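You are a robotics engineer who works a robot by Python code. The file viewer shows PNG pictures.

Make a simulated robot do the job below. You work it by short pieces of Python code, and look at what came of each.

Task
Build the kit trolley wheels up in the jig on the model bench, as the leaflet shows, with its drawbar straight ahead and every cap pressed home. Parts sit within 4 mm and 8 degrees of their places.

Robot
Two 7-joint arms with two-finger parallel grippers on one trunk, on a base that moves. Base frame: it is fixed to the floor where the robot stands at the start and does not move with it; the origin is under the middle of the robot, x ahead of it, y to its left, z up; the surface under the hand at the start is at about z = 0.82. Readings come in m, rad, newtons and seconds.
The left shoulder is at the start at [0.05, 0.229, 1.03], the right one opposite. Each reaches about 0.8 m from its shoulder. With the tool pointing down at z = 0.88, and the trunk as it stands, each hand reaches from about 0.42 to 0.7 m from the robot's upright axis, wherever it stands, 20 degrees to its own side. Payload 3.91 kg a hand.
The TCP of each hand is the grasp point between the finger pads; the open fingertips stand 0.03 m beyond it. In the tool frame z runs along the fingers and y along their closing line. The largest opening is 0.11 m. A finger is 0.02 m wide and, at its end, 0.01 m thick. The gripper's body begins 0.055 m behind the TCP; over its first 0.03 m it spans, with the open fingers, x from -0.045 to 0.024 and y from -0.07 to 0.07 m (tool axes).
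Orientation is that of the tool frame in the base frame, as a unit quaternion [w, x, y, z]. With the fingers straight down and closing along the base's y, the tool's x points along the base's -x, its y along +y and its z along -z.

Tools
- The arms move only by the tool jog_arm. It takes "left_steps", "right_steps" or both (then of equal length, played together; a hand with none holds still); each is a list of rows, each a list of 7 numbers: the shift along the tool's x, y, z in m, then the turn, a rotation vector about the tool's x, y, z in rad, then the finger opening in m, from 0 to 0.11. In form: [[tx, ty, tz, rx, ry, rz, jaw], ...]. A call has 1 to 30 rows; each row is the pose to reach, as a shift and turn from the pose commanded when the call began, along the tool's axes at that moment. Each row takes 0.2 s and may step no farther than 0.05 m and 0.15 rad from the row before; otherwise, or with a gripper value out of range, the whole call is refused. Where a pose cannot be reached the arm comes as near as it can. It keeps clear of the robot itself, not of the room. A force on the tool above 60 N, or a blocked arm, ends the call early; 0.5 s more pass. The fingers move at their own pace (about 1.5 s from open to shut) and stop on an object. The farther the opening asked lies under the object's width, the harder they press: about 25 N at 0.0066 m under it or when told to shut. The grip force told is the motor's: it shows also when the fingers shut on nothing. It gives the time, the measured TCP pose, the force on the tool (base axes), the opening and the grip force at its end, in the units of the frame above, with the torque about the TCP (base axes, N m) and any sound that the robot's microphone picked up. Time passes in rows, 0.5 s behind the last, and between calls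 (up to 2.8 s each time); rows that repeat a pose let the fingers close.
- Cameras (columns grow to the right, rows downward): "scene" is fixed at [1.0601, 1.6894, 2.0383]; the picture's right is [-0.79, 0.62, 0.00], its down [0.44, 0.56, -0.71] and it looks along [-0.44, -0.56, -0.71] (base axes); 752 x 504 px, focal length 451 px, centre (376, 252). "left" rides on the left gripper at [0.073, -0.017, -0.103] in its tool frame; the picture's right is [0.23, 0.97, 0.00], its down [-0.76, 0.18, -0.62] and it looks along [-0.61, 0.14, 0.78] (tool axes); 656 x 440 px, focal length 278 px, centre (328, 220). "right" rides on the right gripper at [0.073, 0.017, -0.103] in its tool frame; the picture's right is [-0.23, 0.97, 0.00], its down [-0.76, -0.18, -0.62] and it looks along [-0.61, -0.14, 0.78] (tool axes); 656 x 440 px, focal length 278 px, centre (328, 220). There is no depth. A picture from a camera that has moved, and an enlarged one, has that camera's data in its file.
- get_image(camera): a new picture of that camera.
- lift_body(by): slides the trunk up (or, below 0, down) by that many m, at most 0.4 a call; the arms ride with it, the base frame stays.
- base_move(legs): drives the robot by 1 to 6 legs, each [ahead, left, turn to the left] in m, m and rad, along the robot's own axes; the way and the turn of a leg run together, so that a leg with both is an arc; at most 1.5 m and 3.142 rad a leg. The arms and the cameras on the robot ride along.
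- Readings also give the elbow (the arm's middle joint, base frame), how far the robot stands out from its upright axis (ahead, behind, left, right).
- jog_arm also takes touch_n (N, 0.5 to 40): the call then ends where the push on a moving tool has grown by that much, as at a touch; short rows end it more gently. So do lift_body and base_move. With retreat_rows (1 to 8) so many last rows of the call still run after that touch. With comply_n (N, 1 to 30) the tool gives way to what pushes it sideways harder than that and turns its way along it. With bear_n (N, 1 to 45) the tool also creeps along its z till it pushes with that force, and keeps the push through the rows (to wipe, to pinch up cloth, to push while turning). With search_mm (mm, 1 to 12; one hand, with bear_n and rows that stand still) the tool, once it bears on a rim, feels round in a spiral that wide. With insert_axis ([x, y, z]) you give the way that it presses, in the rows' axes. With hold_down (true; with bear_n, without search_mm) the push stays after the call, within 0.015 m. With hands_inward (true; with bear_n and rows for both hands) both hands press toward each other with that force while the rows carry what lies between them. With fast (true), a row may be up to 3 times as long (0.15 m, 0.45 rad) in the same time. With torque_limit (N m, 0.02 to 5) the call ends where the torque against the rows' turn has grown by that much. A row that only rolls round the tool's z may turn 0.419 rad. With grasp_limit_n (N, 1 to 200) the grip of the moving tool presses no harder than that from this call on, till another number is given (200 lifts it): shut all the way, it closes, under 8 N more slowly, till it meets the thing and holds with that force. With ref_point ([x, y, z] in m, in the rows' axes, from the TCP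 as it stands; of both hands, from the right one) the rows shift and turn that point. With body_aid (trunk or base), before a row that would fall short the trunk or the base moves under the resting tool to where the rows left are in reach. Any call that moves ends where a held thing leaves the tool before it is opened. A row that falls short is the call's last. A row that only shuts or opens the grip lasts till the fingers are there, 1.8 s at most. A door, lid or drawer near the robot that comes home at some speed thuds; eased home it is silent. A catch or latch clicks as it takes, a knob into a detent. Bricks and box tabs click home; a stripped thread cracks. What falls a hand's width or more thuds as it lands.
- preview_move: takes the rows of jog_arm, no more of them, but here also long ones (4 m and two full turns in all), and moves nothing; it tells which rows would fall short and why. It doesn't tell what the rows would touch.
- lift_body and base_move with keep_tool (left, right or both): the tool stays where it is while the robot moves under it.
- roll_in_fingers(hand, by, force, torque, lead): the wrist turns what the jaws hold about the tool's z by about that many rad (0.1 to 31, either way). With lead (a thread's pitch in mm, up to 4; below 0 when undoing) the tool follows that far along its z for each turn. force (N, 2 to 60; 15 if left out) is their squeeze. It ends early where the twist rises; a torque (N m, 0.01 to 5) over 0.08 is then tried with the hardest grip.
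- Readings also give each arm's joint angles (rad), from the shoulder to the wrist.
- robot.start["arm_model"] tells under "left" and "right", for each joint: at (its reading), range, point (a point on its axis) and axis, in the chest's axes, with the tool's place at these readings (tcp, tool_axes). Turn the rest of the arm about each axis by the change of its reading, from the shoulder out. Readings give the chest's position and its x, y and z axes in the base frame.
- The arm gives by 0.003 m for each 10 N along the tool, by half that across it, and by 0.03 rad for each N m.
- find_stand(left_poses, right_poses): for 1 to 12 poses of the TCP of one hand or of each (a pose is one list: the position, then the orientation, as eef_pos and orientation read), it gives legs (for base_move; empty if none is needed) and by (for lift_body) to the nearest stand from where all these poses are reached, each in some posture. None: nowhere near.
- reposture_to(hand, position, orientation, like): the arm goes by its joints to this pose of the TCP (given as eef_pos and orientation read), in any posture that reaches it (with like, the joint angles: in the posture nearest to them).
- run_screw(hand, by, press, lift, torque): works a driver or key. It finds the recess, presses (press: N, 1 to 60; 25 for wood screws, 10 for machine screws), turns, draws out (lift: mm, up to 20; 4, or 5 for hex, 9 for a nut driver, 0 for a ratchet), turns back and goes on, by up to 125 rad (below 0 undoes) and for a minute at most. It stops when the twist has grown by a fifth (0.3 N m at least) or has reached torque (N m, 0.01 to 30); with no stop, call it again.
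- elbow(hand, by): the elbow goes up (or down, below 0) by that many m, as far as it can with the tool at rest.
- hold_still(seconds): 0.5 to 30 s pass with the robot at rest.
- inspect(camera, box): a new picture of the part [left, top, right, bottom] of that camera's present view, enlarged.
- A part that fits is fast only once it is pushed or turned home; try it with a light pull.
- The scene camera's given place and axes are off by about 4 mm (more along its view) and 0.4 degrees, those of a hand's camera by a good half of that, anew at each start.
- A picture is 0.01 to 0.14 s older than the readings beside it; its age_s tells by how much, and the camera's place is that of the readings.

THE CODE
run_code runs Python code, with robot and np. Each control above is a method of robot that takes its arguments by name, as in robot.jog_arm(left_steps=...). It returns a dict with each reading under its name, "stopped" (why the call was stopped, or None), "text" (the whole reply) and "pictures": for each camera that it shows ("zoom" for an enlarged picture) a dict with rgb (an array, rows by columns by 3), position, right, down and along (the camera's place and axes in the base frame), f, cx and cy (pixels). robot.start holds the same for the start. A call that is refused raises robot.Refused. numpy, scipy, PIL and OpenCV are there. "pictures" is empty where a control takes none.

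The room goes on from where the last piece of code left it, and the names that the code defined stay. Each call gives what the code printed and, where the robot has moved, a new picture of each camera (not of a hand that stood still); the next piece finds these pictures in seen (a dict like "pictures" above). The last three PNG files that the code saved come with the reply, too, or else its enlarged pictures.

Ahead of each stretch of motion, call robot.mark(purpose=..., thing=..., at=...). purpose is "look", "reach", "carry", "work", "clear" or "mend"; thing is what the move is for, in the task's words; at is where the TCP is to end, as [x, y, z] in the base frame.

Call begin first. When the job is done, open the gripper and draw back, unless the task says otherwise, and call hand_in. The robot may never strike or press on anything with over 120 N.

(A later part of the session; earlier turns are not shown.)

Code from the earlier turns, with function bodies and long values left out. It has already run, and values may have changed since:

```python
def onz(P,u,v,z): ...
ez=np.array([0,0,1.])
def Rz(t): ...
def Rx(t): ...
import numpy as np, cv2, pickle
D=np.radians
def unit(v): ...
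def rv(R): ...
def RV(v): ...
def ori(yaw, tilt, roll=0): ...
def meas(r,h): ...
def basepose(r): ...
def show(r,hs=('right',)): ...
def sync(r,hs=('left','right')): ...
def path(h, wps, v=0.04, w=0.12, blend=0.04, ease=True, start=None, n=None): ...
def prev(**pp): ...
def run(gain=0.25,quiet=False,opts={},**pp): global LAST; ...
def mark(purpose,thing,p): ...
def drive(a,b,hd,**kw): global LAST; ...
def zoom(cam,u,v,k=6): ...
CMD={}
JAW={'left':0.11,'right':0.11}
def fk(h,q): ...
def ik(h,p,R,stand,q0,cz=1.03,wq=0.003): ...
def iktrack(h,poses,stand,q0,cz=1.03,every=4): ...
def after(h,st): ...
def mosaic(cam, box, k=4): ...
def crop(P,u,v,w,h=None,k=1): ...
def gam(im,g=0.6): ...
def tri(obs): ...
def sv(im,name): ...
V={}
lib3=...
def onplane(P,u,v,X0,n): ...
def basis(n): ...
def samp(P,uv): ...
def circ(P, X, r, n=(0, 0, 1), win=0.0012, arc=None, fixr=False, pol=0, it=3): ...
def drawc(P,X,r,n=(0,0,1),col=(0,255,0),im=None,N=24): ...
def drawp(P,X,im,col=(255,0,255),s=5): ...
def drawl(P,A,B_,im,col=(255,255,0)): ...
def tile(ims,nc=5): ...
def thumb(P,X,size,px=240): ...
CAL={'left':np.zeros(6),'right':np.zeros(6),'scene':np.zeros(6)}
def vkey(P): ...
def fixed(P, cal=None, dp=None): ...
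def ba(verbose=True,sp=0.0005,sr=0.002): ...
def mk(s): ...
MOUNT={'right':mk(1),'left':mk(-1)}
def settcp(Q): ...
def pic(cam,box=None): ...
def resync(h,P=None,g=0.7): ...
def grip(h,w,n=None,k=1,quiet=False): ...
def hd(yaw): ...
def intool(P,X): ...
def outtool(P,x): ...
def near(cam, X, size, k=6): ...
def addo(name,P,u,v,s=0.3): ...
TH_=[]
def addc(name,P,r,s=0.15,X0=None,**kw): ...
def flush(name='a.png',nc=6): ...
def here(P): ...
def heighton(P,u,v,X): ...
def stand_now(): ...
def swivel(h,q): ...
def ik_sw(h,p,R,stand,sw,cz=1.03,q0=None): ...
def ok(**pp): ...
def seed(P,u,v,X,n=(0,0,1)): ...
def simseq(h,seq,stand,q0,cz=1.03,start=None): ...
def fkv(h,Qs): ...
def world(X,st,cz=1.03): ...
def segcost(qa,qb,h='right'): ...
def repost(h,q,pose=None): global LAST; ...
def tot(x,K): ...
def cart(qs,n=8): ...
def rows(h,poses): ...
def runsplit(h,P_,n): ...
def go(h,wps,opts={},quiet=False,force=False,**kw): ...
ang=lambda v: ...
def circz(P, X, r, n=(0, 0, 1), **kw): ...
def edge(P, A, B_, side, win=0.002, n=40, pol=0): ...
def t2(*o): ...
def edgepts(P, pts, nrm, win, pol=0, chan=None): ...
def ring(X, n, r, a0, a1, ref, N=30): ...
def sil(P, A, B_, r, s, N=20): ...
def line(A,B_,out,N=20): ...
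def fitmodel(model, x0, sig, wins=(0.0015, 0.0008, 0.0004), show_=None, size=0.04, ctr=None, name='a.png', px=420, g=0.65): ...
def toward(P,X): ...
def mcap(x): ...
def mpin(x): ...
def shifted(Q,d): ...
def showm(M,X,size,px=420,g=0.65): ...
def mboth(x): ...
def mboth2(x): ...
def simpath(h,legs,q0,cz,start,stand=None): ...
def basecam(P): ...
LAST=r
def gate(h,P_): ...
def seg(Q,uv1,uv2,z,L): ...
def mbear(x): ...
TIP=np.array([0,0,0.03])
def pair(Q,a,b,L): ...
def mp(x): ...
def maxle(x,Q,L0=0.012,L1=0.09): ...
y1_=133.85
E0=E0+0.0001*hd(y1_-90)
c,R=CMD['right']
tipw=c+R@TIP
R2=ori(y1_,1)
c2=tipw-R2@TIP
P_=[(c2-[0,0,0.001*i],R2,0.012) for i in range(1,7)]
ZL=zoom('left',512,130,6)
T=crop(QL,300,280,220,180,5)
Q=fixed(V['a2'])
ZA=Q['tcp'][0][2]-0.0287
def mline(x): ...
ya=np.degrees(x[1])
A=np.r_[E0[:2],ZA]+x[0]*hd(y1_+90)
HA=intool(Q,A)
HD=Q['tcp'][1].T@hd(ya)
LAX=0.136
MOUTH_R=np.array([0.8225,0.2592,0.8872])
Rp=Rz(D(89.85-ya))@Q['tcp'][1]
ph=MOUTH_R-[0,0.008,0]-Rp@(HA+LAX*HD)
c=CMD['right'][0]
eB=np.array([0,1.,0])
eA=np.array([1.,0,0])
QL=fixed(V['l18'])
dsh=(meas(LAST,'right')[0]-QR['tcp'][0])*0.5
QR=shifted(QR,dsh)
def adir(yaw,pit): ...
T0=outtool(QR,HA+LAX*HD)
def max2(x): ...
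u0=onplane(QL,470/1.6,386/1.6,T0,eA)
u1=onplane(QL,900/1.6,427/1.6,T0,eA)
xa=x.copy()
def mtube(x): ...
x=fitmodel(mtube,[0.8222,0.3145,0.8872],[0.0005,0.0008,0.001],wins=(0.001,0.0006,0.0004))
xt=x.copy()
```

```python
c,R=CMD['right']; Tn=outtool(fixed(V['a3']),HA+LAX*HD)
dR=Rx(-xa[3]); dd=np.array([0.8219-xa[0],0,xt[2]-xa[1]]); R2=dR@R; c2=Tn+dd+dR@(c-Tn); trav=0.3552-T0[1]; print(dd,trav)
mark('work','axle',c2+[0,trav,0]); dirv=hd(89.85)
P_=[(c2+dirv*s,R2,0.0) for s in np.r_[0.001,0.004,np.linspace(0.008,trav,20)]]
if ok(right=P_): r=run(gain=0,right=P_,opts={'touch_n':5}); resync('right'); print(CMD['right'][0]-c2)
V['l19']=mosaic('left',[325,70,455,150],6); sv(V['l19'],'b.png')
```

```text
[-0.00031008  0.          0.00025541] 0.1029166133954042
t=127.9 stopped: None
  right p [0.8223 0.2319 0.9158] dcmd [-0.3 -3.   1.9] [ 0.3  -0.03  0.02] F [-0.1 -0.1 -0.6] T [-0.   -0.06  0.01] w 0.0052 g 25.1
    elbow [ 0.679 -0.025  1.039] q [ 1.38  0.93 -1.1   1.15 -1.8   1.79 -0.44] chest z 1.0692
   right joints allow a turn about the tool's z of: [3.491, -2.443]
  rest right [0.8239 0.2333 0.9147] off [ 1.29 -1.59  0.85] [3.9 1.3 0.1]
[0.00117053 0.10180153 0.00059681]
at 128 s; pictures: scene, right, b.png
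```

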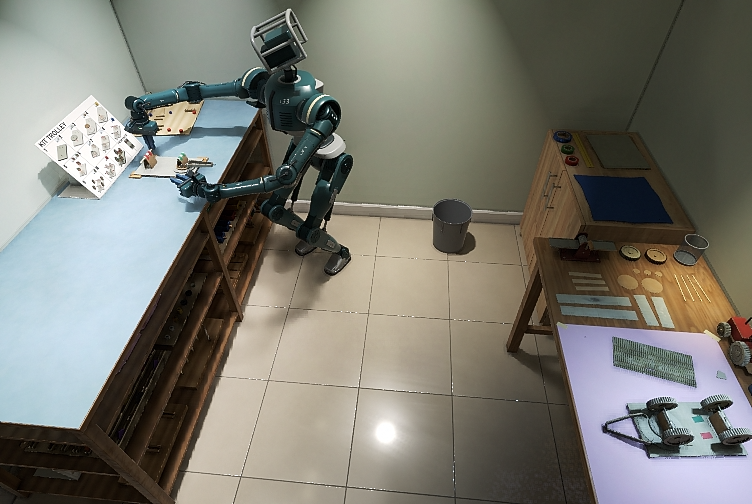

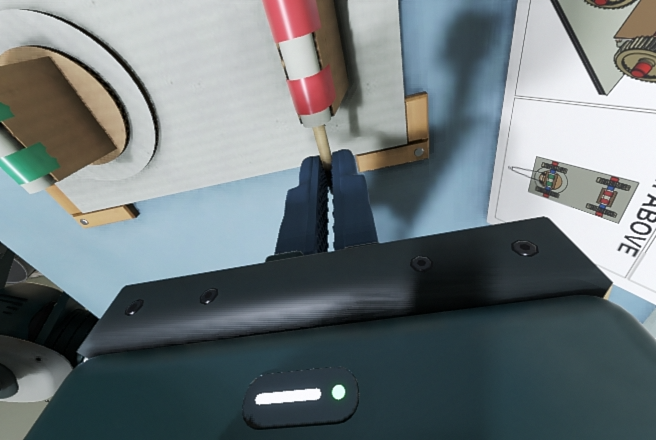

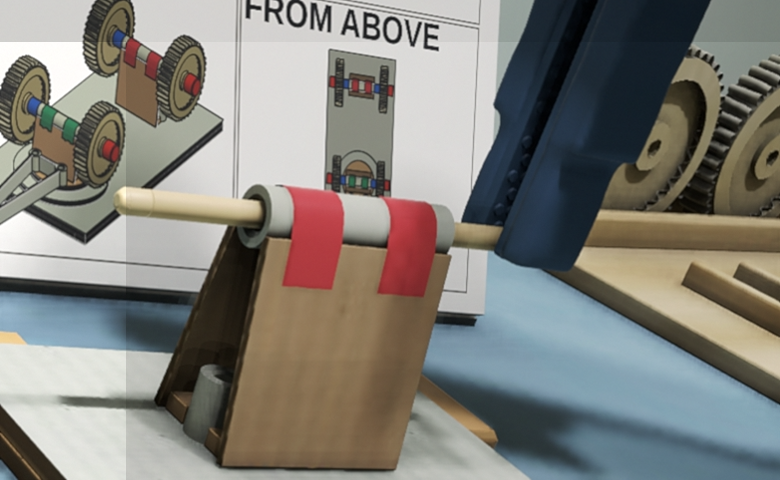

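```python
QL=fixed(V['l19']); print('left tip',onplane(QL,115,200,np.array([0.8217,0,0]),eA))
Qa=fixed(V['r12a']); Q5=fixed(V['r5r']); print('axle2 ends',onz(Q5,619,531,0.8298),onz(fixed(V['r5']),990,755,0.8298),onz(fixed(V['r12a']),140,66,0.8298))
A2=np.array([0.9705,-0.1885,0.8298]); y2_=-66.2; CORN2=np.array([-0.0092,0,0.0315])
for t in(8,11,14,18):
    R_=ori(y2_,t); p=np.r_[(A2+0.008*hd(y2_))[:2],0.8268]-R_@CORN2
    q,e,el=ik('right',p,R_,stand_now(),np.array([1.4,1.5,-1.5,0.8,-2,1.5,1.5]),1.069); print(t,np.round(q,2),round(e,4))
```

```text
left tip [0.8217     0.35510455 0.88739029]
axle2 ends [ 1.02339464 -0.31530544  0.8298    ] [ 0.96891751 -0.18908642  0.8298    ] [ 0.96938074 -0.18836635  0.8298    ]
8 [ 1.39  1.33 -1.36  0.35 -1.74  1.48  1.14] 0.0002
11 [ 1.38  1.39 -1.41  0.5  -1.75  1.47  1.23] 0.0001
14 [ 1.38  1.42 -1.44  0.59 -1.78  1.45  1.31] 0.0001
18 [ 1.38  1.45 -1.47  0.7  -1.83  1.44  1.39] 0.0
at 128 s; pictures: none, as the robot has not moved
```

```python
c,R=CMD['right']; mark('clear','axle',c+[0,0,0.03])
r=run(gain=0,quiet=True,right=[(c,R,0.016)])
A2=np.array([0.9693,-0.1886,0.8298]); y2_=-66.5; Ra=ori(y2_,12); pa=np.r_[(A2+0.008*hd(y2_))[:2],0.8268]-Ra@CORN2
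mark('reach','axle',pa)
r=go('right',[(c+[0,-0.01,0.03],None),([0.86,0.03,0.945],ori(10,8)),(pa+[-0.02,0.02,0.06],ori(y2_+8,14)),(pa+[0,0,0.028],Ra)],blend=0.025); resync('right')
V['a4']=mosaic('right',[270,0,400,250],5); sv(gam(V['a4']['rgb'],0.8),'a.png')
V['l20']=mosaic('left',[325,80,434,153],6); sv(V['l20'],'b.png')
```

```text
model right rows 26 elbow min b -0.225 min z 1.04 margin 0.16 err 0.0000 [ 1.27  1.4  -1.06  0.55 -1.97  1.57  1.25]
t=134.1 stopped: None
  right p [ 0.9689 -0.198   0.886 ] dcmd [-4.6  0.2 -1.5] [0.19 0.11 0.07] F [ 0.3 -0.2  0.8] T [0.   0.01 0.03] w 0.0162 g 0.0
    elbow [ 0.655 -0.182  1.053] q [ 1.16  1.43 -0.97  0.62 -1.96  1.58  1.28] chest z 1.0692
   right joints allow a turn about the tool's z of: [1.745, -4.189]
  rest right [ 0.97   -0.1988  0.8863] off [-3.45 -0.64 -1.21] [ 3.9  1.2 -0.3]
at 134 s; pictures: scene, right, a.png, b.png
```

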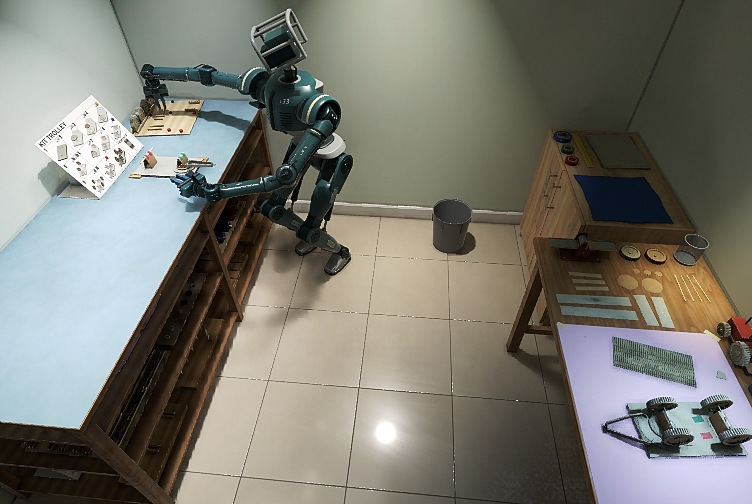

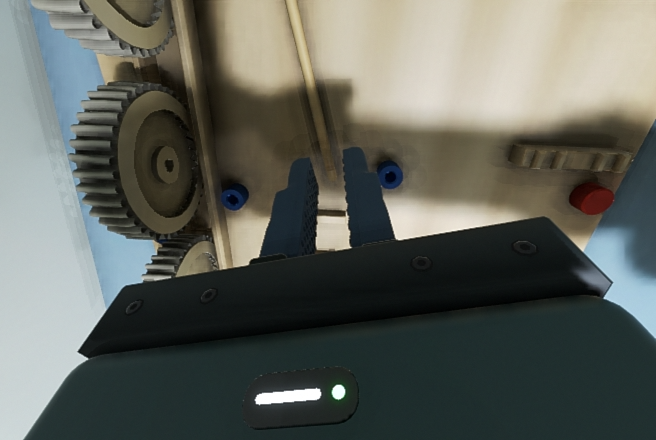

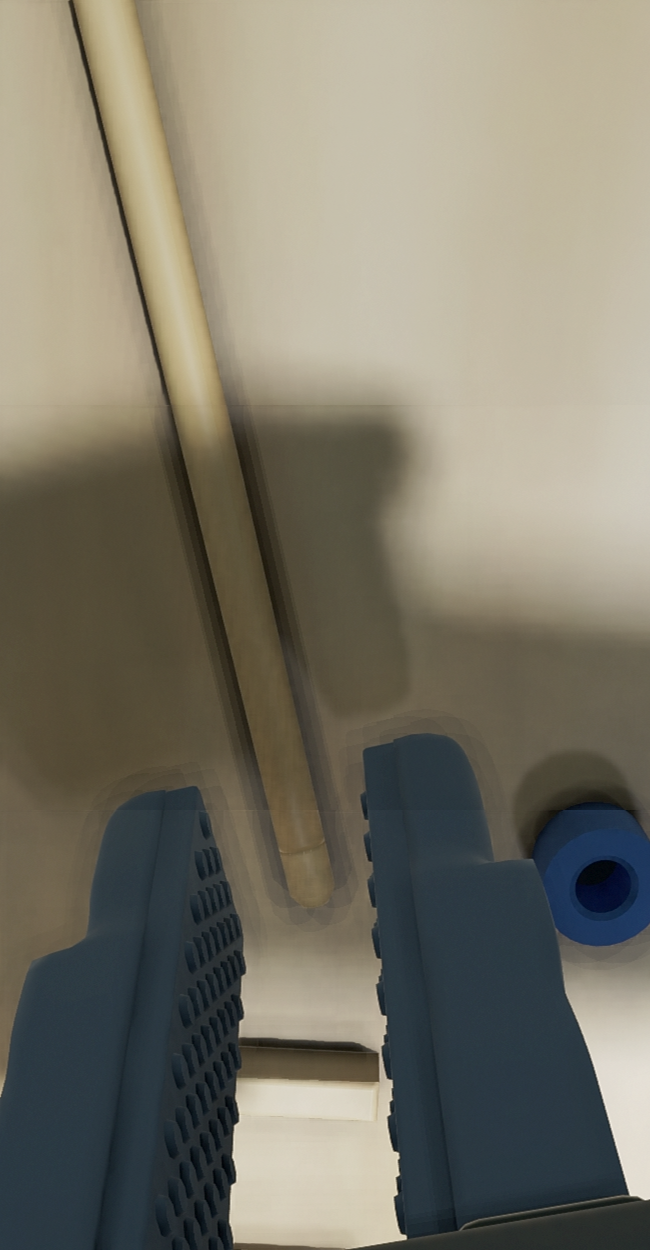

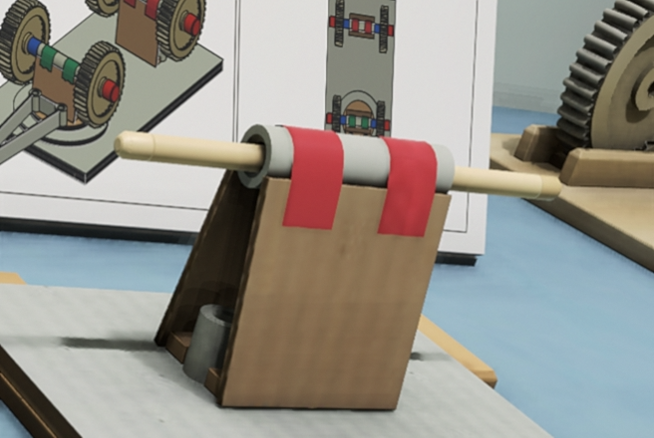

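```python
V['a4w']=mosaic('right',[30,0,260,290],5)
Q=here(V['a4']); ZA=0.8298
E0=onz(Q,312,903,ZA); E1_=onz(Q,106,3,ZA); y2_=ang(E1_-E0); print(E0,y2_)
Ra=ori(y2_,12); pa=np.r_[(E0+0.008*hd(y2_))[:2],0.8268]-Ra@CORN2
c=CMD['right'][0]; print(pa-c)
P_=[(np.r_[pa[:2],c[2]+(pa[2]-c[2])*t],Ra,0.014) for t in(0.15,0.35,0.55,0.72,0.85,0.93,1.0,1.04,1.08,1.12,1.16,1.2)]
if ok(right=P_):
    r=run(gain=0,right=P_,opts={'touch_n':4.5})
    r=grip('right',0.0,25); resync('right')
    V['a5']=mosaic('right',[270,0,400,250],5); sv(gam(V['a5']['rgb'],0.8),'a.png'); sv(V['a4w'],'b.png')
```

```text
[ 0.96898221 -0.18870237  0.8298    ] -66.73434374721933
[ 0.00309305  0.00052052 -0.02678918]
t=136.6 stopped: stopped in row 10 (right hand): the force on the tool changed by as much as was asked; the commanded pose now lies on the row's line, as far along as the tool got
  right p [ 0.9753 -0.198   0.8603] dcmd [2.2 0.3 6.1] [ 0.21  0.06 -0.2 ] F [-1.1 -0.2  0.5] T [-0.04 -0.01  0.  ] w 0.0141 g 0.1
    elbow [ 0.66  -0.17   1.049] q [ 1.11  1.39 -0.98  0.55 -1.93  1.51  1.26] chest z 1.0692
   right joints allow a turn about the tool's z of: [1.745, -4.189] | stopped in row 10 (right hand): the force on the tool changed by as much as was asked; the commanded pose now lies on the row's line, as far along as the tool got
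t=137.2 stopped: None
  right p [ 0.9753 -0.198   0.8603] dcmd [0. 0. 0.] [0. 0. 0.] F [ 0.6 -0.   0.2] T [-0.05  0.01  0.01] w 0.0052 g 25.1
    elbow [ 0.66  -0.17   1.049] q [ 1.11  1.39 -0.98  0.55 -1.93  1.51  1.26] chest z 1.0692
   right joints allow a turn about the tool's z of: [1.745, -4.189]
  rest right [ 0.9746 -0.1975  0.86  ] off [-0.71  0.54 -0.3 ] [ 0.1 -0.  -1.6]
at 137 s; pictures: scene, right, a.png, b.png
```

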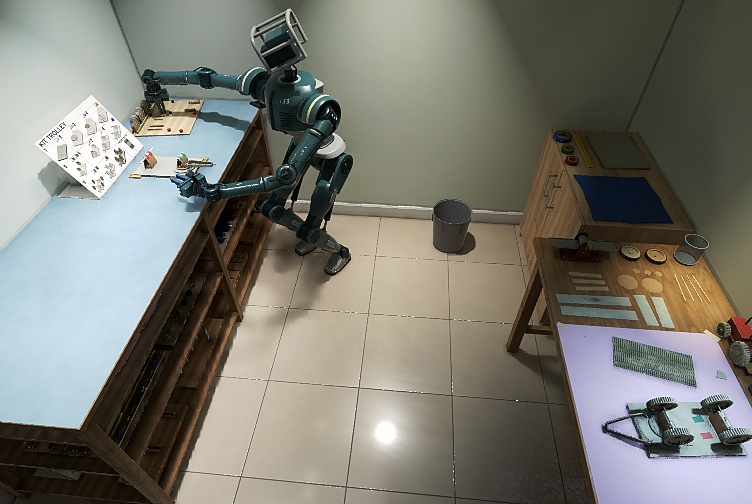

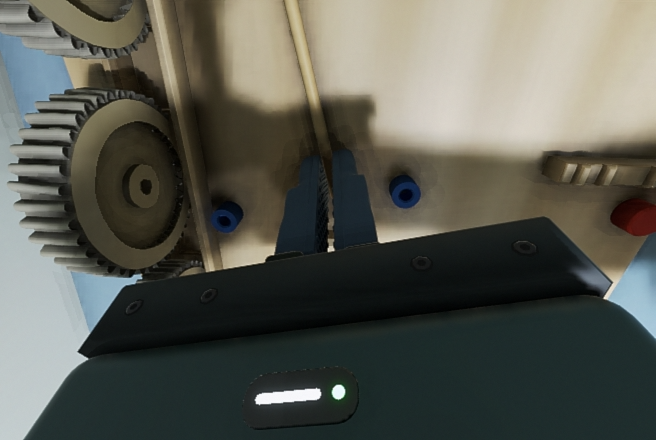

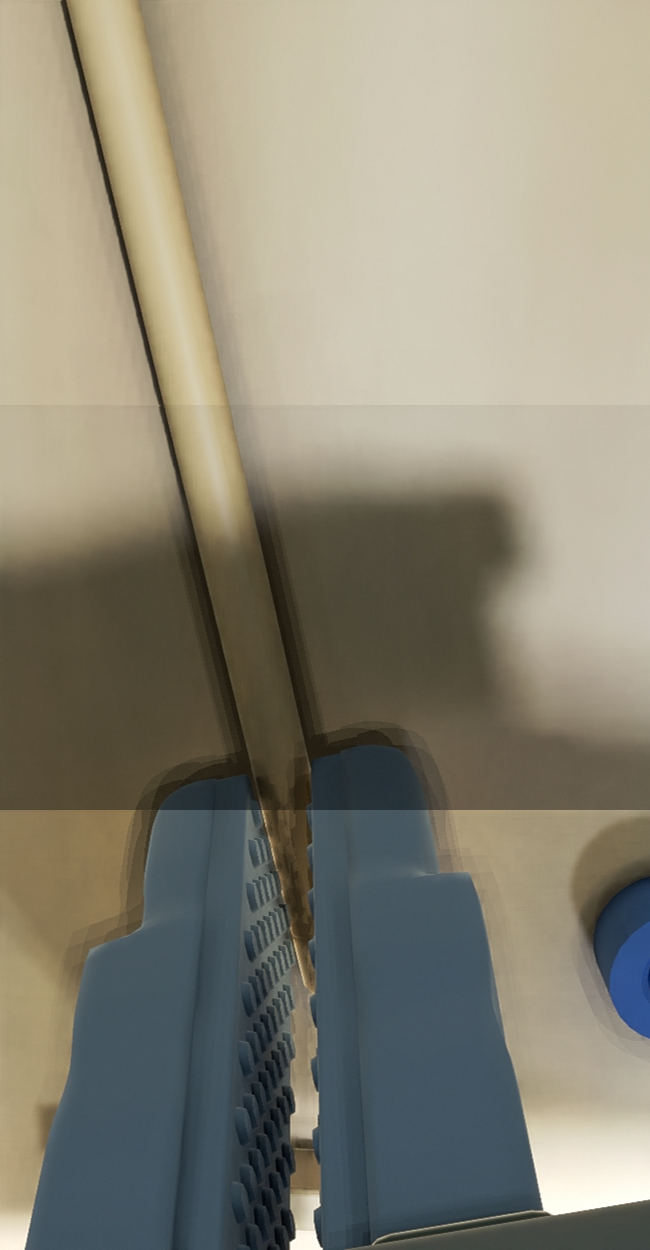

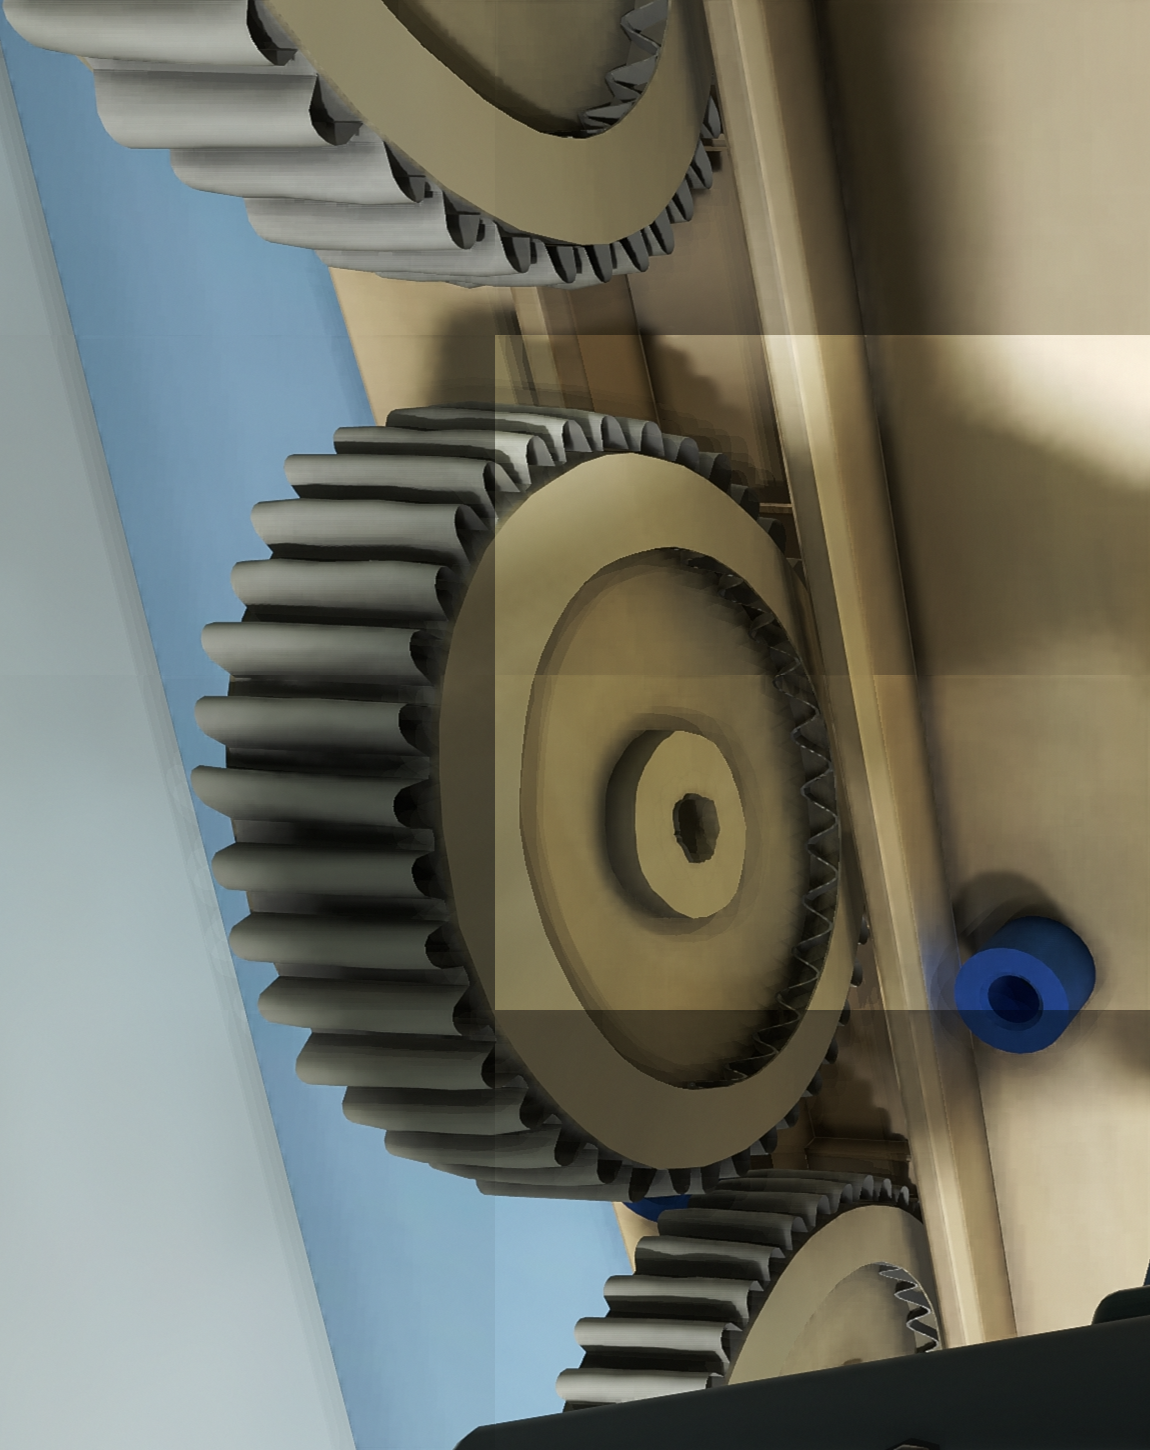

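```python
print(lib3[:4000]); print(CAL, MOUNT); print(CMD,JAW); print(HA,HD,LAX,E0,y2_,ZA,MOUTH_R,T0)
sv(V['a5']['rgb'],'a.png'); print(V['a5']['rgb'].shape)
```

```text
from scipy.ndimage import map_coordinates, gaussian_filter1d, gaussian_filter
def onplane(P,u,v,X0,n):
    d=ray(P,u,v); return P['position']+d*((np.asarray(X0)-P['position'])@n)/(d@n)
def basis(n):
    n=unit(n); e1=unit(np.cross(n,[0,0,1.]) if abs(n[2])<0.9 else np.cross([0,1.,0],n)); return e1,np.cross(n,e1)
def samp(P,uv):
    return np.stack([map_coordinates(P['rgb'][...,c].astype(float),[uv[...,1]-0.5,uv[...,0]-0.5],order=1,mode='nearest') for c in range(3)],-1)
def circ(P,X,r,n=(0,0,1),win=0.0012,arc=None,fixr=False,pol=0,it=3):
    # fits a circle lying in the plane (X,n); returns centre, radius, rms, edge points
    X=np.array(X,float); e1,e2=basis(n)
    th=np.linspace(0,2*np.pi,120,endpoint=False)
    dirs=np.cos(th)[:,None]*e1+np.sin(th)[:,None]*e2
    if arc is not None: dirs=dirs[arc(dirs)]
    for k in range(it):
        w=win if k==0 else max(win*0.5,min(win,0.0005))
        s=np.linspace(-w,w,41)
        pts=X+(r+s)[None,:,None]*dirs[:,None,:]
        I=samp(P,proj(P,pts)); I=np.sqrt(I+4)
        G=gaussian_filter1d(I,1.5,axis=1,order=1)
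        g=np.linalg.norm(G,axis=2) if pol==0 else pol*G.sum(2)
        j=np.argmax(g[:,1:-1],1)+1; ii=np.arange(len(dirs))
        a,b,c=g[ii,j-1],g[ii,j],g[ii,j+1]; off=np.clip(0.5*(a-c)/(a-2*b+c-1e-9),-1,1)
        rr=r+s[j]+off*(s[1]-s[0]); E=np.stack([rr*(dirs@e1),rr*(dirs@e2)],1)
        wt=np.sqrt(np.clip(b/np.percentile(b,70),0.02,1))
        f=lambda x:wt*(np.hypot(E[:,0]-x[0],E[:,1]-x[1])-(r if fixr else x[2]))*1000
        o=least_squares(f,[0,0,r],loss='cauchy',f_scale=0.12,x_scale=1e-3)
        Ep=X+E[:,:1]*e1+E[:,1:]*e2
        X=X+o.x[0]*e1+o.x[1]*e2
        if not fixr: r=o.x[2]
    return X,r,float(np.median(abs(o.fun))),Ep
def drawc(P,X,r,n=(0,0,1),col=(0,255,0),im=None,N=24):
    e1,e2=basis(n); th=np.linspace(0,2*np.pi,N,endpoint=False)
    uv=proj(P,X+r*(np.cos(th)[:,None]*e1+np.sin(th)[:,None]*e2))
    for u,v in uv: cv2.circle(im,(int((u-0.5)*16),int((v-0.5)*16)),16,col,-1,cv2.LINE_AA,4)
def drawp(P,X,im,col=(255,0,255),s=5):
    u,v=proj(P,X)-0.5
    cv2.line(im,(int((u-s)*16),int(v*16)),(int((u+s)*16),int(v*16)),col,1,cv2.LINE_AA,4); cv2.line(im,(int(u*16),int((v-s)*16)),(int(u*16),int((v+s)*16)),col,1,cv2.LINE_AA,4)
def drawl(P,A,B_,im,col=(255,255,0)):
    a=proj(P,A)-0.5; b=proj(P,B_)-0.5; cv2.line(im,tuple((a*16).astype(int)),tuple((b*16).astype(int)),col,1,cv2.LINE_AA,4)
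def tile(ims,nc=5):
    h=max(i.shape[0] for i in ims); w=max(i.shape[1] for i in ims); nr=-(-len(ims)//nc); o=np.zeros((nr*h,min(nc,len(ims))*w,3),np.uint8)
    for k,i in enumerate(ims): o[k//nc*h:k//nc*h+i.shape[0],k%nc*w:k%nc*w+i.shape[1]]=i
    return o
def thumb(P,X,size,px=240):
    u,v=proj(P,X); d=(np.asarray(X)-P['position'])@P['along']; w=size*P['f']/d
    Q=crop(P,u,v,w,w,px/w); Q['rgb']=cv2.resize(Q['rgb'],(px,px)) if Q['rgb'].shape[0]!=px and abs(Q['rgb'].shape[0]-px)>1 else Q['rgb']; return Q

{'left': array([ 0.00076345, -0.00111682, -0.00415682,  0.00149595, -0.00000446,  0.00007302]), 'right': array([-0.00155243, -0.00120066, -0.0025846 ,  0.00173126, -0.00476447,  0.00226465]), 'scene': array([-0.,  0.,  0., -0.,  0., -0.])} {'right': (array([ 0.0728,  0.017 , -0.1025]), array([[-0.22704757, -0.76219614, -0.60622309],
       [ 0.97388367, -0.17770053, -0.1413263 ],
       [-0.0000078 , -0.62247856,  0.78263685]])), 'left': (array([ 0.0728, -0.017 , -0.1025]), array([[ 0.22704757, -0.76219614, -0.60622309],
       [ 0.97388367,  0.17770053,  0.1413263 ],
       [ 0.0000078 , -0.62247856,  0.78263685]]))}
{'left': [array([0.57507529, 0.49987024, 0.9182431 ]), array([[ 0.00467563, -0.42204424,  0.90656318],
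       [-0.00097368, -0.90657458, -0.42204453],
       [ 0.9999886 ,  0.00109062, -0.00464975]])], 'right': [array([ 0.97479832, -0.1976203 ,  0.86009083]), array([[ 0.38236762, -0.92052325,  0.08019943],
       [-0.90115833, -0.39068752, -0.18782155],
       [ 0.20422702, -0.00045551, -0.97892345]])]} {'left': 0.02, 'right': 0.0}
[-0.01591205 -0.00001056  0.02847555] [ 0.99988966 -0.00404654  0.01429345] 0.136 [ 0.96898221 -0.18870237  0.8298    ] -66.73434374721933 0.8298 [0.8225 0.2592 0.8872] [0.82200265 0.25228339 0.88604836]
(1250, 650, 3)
at 137 s; pictures: a.png
```

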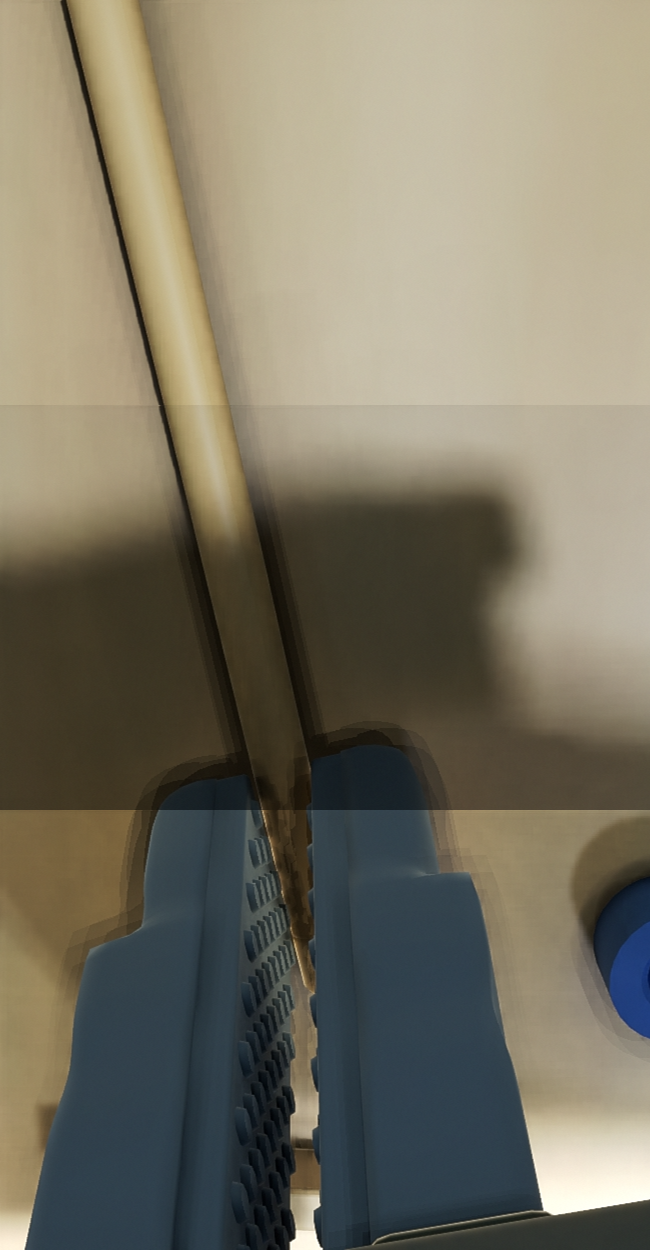

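```python
Q=fixed(V['a5']); print(Q['tcp'][0],CMD['right'][0])
def mline2(x):
    d=hd(np.degrees(x[1])); A=np.r_[E0[:2],ZA]+x[0]*hd(y2_+90)
    return [(Q,sil(Q,A+0.03*d,A+0.085*d,0.003,1,30),{}),(Q,sil(Q,A+0.03*d,A+0.085*d,0.003,-1,30),{})]
TH_.clear()
x=fitmodel(mline2,[0,D(y2_)],[0.002,0.03],wins=(0.0015,0.0008,0.0005))
showm(mline2(x),E0+0.05*hd(y2_),0.09,600)
A=np.r_[E0[:2],ZA]+x[0]*hd(y2_+90); d=hd(np.degrees(x[1]))
HA1,HD1=HA,HD
HA=intool(Q,A); HD=Q['tcp'][1].T@d; print(HA,HD)
QL=fixed(mosaic('left',[400,100,600,260],5)); V['ft_l']=QL
T=thumb(QL,[0.6626,0.287,0.875],0.13,600); TH_.append(gam(T['rgb'],0.7))
flush()
```

```text
[ 0.97458667 -0.19745883  0.86000118] [ 0.97479832 -0.1976203   0.86009083]
  fit [-0.0006 -1.1353] sd*1e3 [0.18 2.78] res [0.23 0.28]
[-0.01619784  0.00231331  0.02747114] [ 0.97833596 -0.03460197  0.20411138]
at 137 s; pictures: a.png
```

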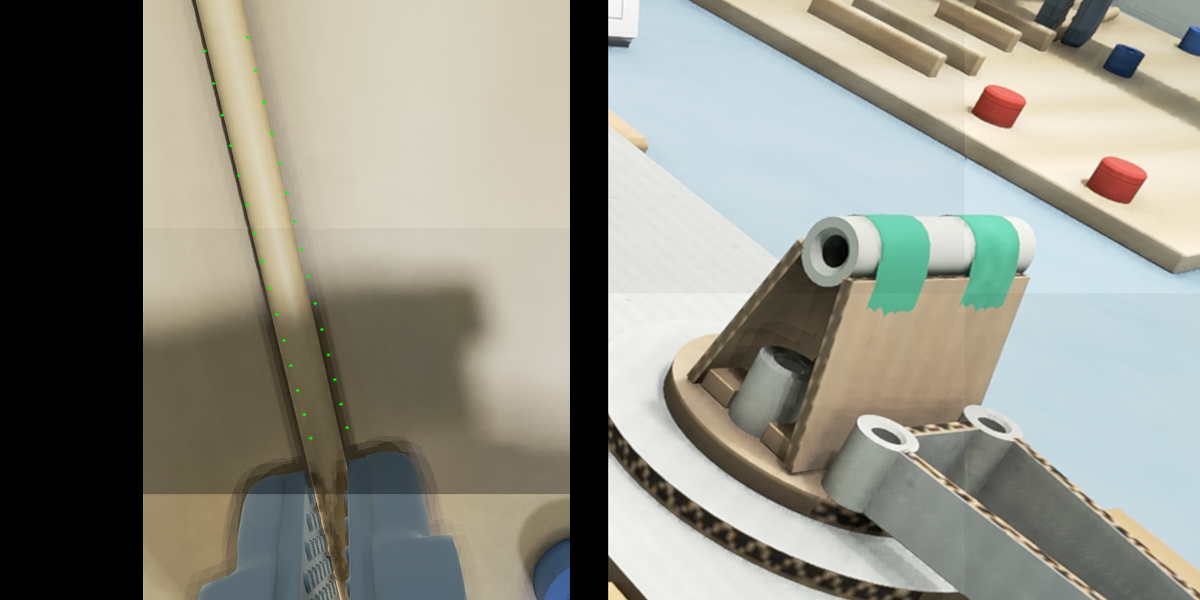

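```python
Q=fixed(V['a5'])
a1=(onz(Q,68,3,ZA)+onz(Q,139,3,ZA))/2; a2=(onz(Q,245,750,ZA)+onz(Q,306,750,ZA))/2
d=unit(a1-a2); print(ang(d), np.linalg.norm(onz(Q,68,3,ZA)-onz(Q,139,3,ZA)))
A=a2+d*((E0-a2)@d); HA=intool(Q,A); HD=Q['tcp'][1].T@d; print(HA,HD)
# front tube
def mft(x):
    C=np.array([x[0],x[1],x[2]]); d=hd(np.degrees(x[3]))
    return [(QL,ring(C,d,0.007,0,350,eA,36),{}),(QL,ring(C,d,0.0033,100,300,eA,16),{}),(QL,sil(QL,C-0.002*d,C-0.054*d,0.007,1,30),{}),(QL,sil(QL,C-0.002*d,C-0.054*d,0.007,-1,30),{})][::1]
TH_.clear()
def mft(x):
    C=np.array([x[0],0.3152,x[1]]); d=hd(np.degrees(x[2]))
    return [(QL,ring(C,d,0.007,0,350,eA,36),{}),(QL,line(C-0.0073*np.cross(d,ez)-0.007*ez-0.002*d,C-0.0073*np.cross(d,ez)-0.007*ez-0.054*d,ez,30),{})]
xt=fitmodel(mft,[0.6626,0.8873,D(89.85)],[0.002,0.002,0.02])
showm(mft(xt),[0.6626,0.30,0.885],0.06,700); flush()
Rf=ori(89.85,12)
def axpose(tip,dirv,R_):
    Rn=RV(np.cross(R_@HD,dirv))@R_
    return tip-LAX*dirv-Rn@HA,Rn
pf,Rf=axpose(np.array([0.6625,0.2512,0.8873]),hd(89.85),Rf); print(pf,Rf)
p0=CMD['right'][0]
W=[(p0+[-0.004,0.004,0.03],None),(np.array([0.86,-0.12,0.925]),ori(-30,12)),(np.array([0.72,0.02,0.925]),ori(55,12)),(pf+[0,-0.03,0.002],Rf),(pf,Rf)]
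P_=path('right',W,v=0.04,w=0.13); print(len(P_),ok(right=P_),gate('right',P_))
print(np.round([p+R@(HA+LAX*HD) for p,R,j in P_],3))
```

```text
-67.19922500998433 0.006107169655607444
[-0.01619478 -0.000376    0.02747309] [0.97892158 0.00293857 0.20421534]
  fit [0.6642 0.8862 1.5884] sd*1e3 [0.09 0.06 4.12] res [0.06 0.27]
[0.66251683 0.12544362 0.91750135] [[-0.00031268  0.99999995 -0.0000709 ]
 [ 0.97892575  0.00032056  0.20421624]
 [ 0.20421625 -0.00000555 -0.9789258 ]]
  model right rows 25 elbow min b -0.293 min z 1.05 margin 0.33 err 0.0000 [ 1.2   1.55 -1.08  2.15 -1.5   1.47 -0.02]
25 True True
[[ 1.022 -0.312  0.843]
 [ 1.018 -0.301  0.857]
 [ 1.01  -0.282  0.869]
 [ 1.001 -0.258  0.876]
 [ 0.991 -0.232  0.883]
 [ 0.98  -0.206  0.889]
 [ 0.97  -0.178  0.894]
 [ 0.963 -0.151  0.895]
 [ 0.956 -0.124  0.895]
 [ 0.947 -0.097  0.895]
 [ 0.936 -0.069  0.895]
 [ 0.922 -0.041  0.895]
 [ 0.907 -0.013  0.895]
 [ 0.89   0.014  0.895]
 [ 0.871  0.041  0.895]
 [ 0.85   0.066  0.895]
 [ 0.828  0.09   0.895]
 [ 0.804  0.113  0.895]
 [ 0.779  0.136  0.895]
 [ 0.753  0.159  0.893]
 [ 0.726  0.18   0.892]
 [ 0.698  0.199  0.891]
 [ 0.675  0.22   0.889]
 [ 0.663  0.238  0.888]
 [ 0.663  0.251  0.887]]
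at 137 s; pictures: scene, a.png
```

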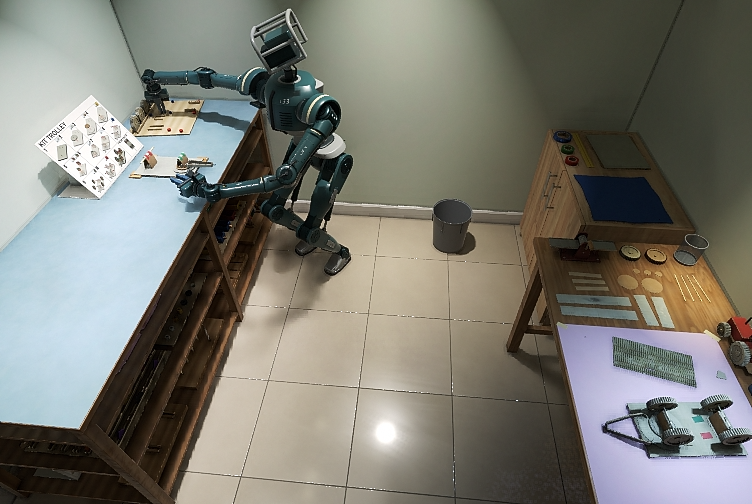

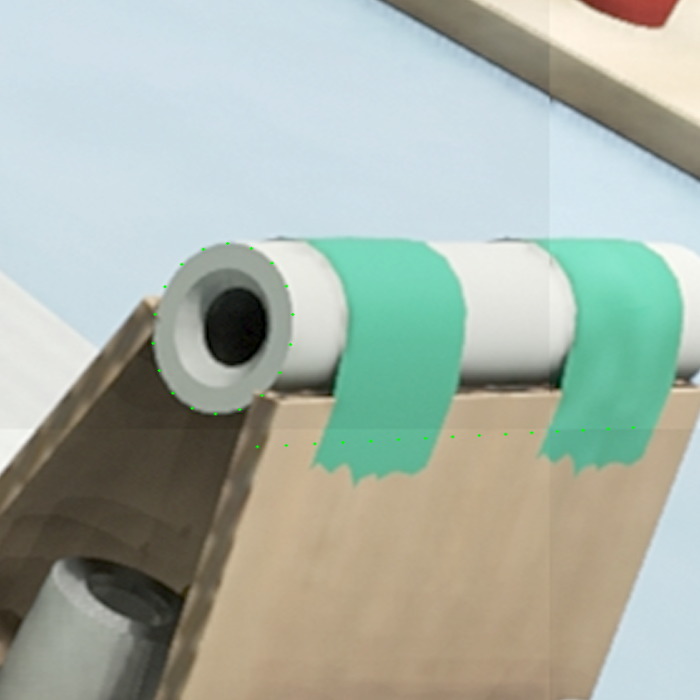

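```python
mark('carry','front axle',pf+[0,0.104,0])
r=run(gain=0,right=P_)
PR=mosaic('right',[220,0,440,260],4); V['ax2r']=PR; QR=fixed(PR)
PL=mosaic('left',[400,100,620,220],5); V['ax2l']=PL; QL=fixed(PL)
print(QR['tcp'][0]-CMD['right'][0])
T0=outtool(QR,HA+LAX*HD); print('tip',T0)
sv(QR,'a.png'); sv(QL,'b.png')
```

```text
t=142.7 stopped: None
  right p [0.6622 0.1226 0.9163] dcmd [-0.3 -2.9 -1.2] [-0.32 -0.09 -0.01] F [ 0.3 -0.4  0.2] T [ 0.01 -0.01  0.02] w 0.0054 g 25.3
    elbow [ 0.635 -0.213  1.07 ] q [ 1.08  1.56 -0.94  2.16 -1.5   1.48 -0.01] chest z 1.0664
   right joints allow a turn about the tool's z of: [2.967, -2.967]
[-0.00081239 -0.00172363 -0.00116856]
tip [0.66169392 0.2492977  0.88539692]
at 143 s; pictures: scene, right, a.png, b.png
```

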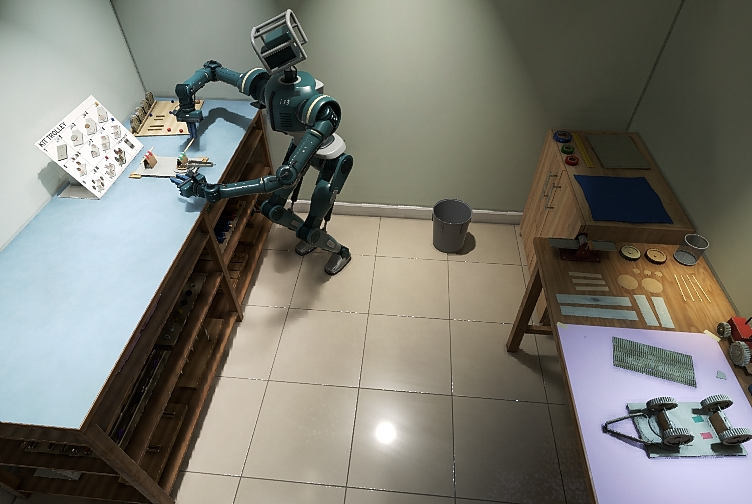

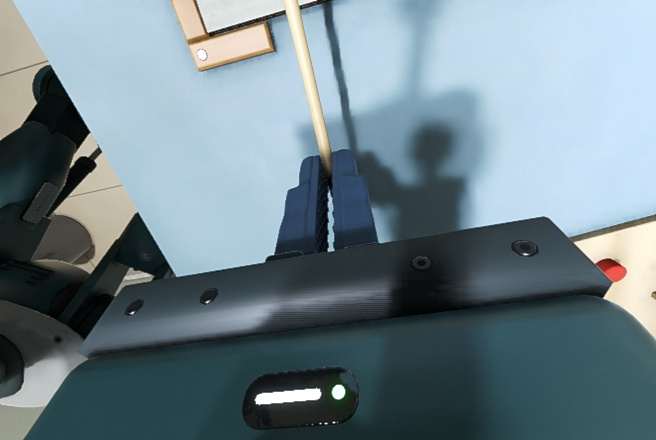

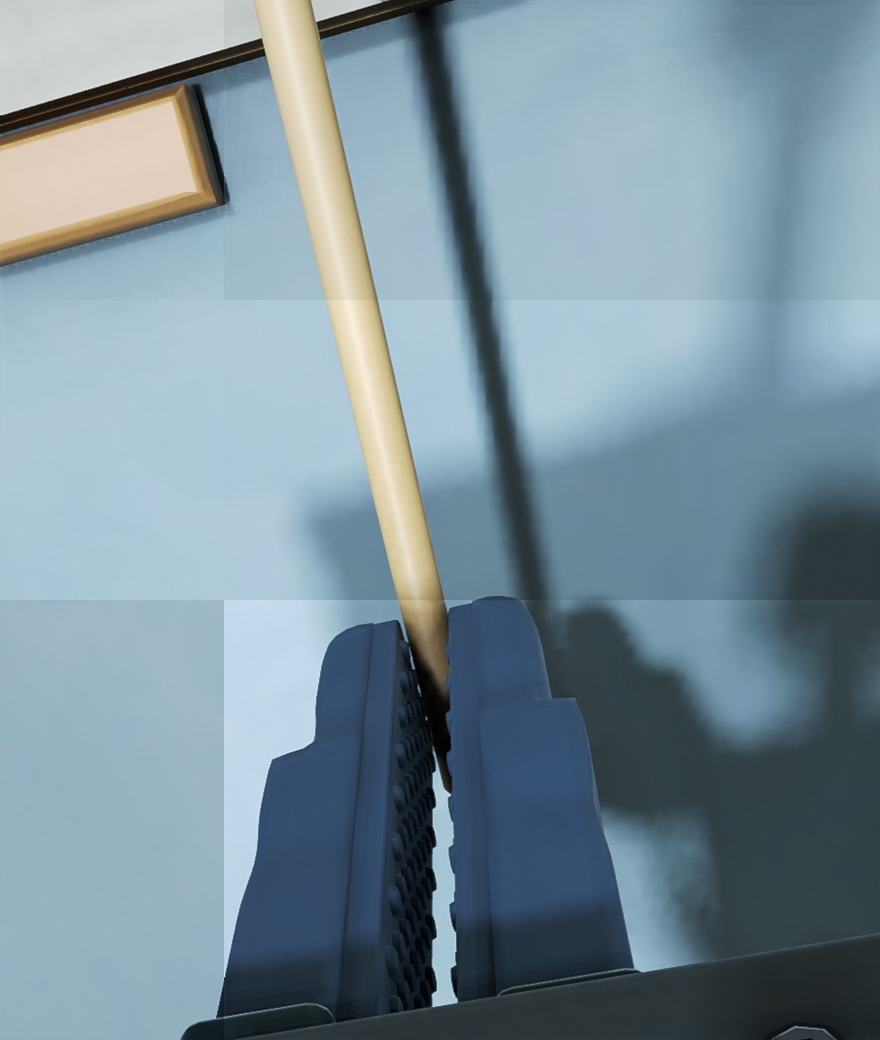

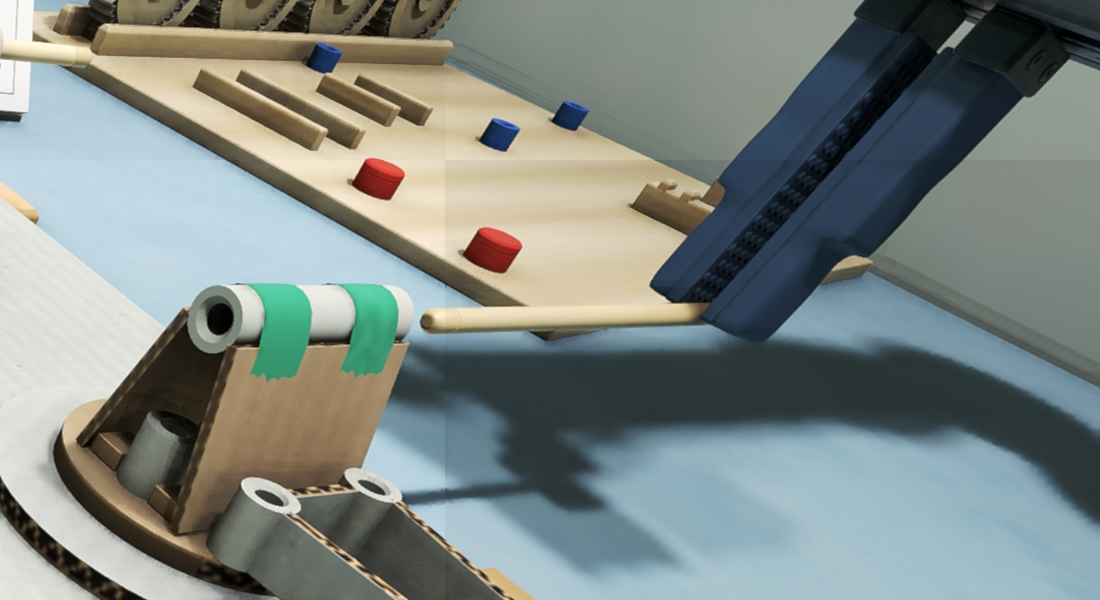

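```python
TH_.clear()
QL=fixed(PL)
def mft(x):
    C=np.array([x[0],0.3152,x[1]]); d=hd(np.degrees(x[2]))
    return [(QL,ring(C,d,0.007,0,350,eA,36),{}),(QL,ring(C-0.056*d,d,0.007,0,100,-eA,16),{})]
xt=fitmodel(mft,[0.6642,0.8862,D(89.85)],[0.002,0.002,0.02])
showm(mft(xt),[0.6626,0.285,0.885],0.07,600)
QL=shifted(QL,np.array([0.6627-xt[0],0,0.8873-xt[1]]))
def max2(x):
    T=np.array([x[0],T0[1],x[1]]); d=adir(x[2],x[3])
    return [(QR,sil(QR,T-0.105*d,T-0.045*d,0.003,s,24),{}) for s in(1,-1)]+[(QL,sil(QL,T-0.055*d,T-0.012*d,0.003,-1,24),{}),(QL,sil(QL,T-0.095*d,T-0.012*d,0.003,1,24),{})]
d0=QR['tcp'][1]@HD
xa=fitmodel(max2,[T0[0],T0[2],np.arctan2(d0[1],d0[0]),np.arcsin(d0[2])],[0.002,0.002,0.02,0.02])
showm(max2(xa),T0-0.04*d0,0.12,600); flush(nc=3)
print(np.degrees(xt[2]),np.degrees(xa[2:]), np.degrees([np.arctan2(d0[1],d0[0]),np.arcsin(d0[2])]))
```

```text
fit [0.6642 0.8862 1.5716] sd*1e3 [0.11 0.05 2.6 ] res [0.09 0.05]
  fit [ 0.6617  0.8868  1.5706 -0.0021] sd*1e3 [0.11 0.12 1.49 2.81] res [0.02 0.02 0.1  0.07]
90.04629586046276 [89.98596412 -0.11766219] [89.8936615  -0.33443499]
at 143 s; pictures: a.png
```

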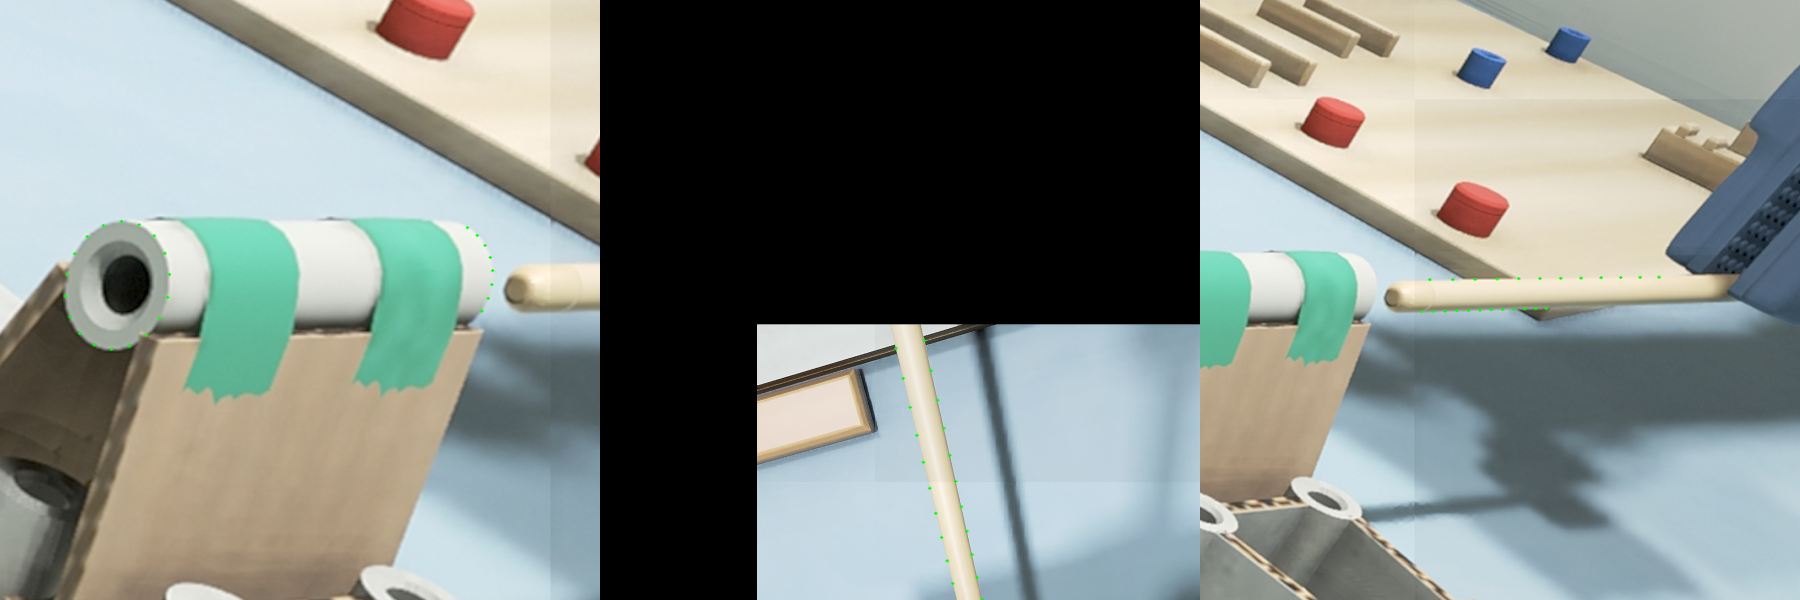

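```python
here(PR); p0,R0_=CMD['right']
dv=hd(89.95); c=np.array([0.001,0,0.0005]); trav=0.3552-0.2490
Rn=RV(np.cross(adir(xa[2],xa[3]),dv))@R0_
# keep the tip where it is while levelling
tipT=HA+LAX*HD; p1=p0+R0_@tipT-Rn@tipT+c
mark('work','front axle',p1+trav*dv)
P_=[(p1+dv*s,Rn,0.0) for s in [0.003,0.007,0.012,0.018,0.025,0.035,0.05,0.065,0.08,0.095,trav-0.003,trav]]
print(ok(right=P_),gate('right',P_))
r=run(gain=0,opts={'touch_n':5},right=P_)
PL=mosaic('left',[380,100,620,220],5); V['ax2l2']=PL; sv(PL,'a.png')
PR=mosaic('right',[220,0,440,260],4); V['ax2r2']=PR; sv(PR,'b.png'); QR=fixed(PR); print(outtool(QR,tipT))
```

```text
model right rows 12 elbow min b -0.209 min z 1.02 margin 0.36 err 0.0000 [ 1.18  1.14 -0.98  1.92 -1.67  1.65  0.11]
True True
t=145.8 stopped: stopped in row 8 (right hand): the force on the tool changed by as much as was asked; the commanded pose now lies on the row's line, as far along as the tool got
  right p [0.6634 0.1753 0.9152] dcmd [  0.6 -54.6  -1.4] [-0.09  0.11 -0.12] F [-0.6 -0.3  0.5] T [-0.04  0.02 -0.02] w 0.0054 g 25.0
    elbow [ 0.665 -0.157  1.048] q [ 1.2   1.35 -1.04  2.06 -1.58  1.56  0.07] chest z 1.0684
   right joints allow a turn about the tool's z of: [2.793, -2.967] | stopped in row 8 (right hand): the force on the tool changed by as much as was asked; the commanded pose now lies on the row's line, as far along as the tool got
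[0.66292752 0.3012651  0.88429121]
at 146 s; pictures: scene, right, a.png, b.png
```

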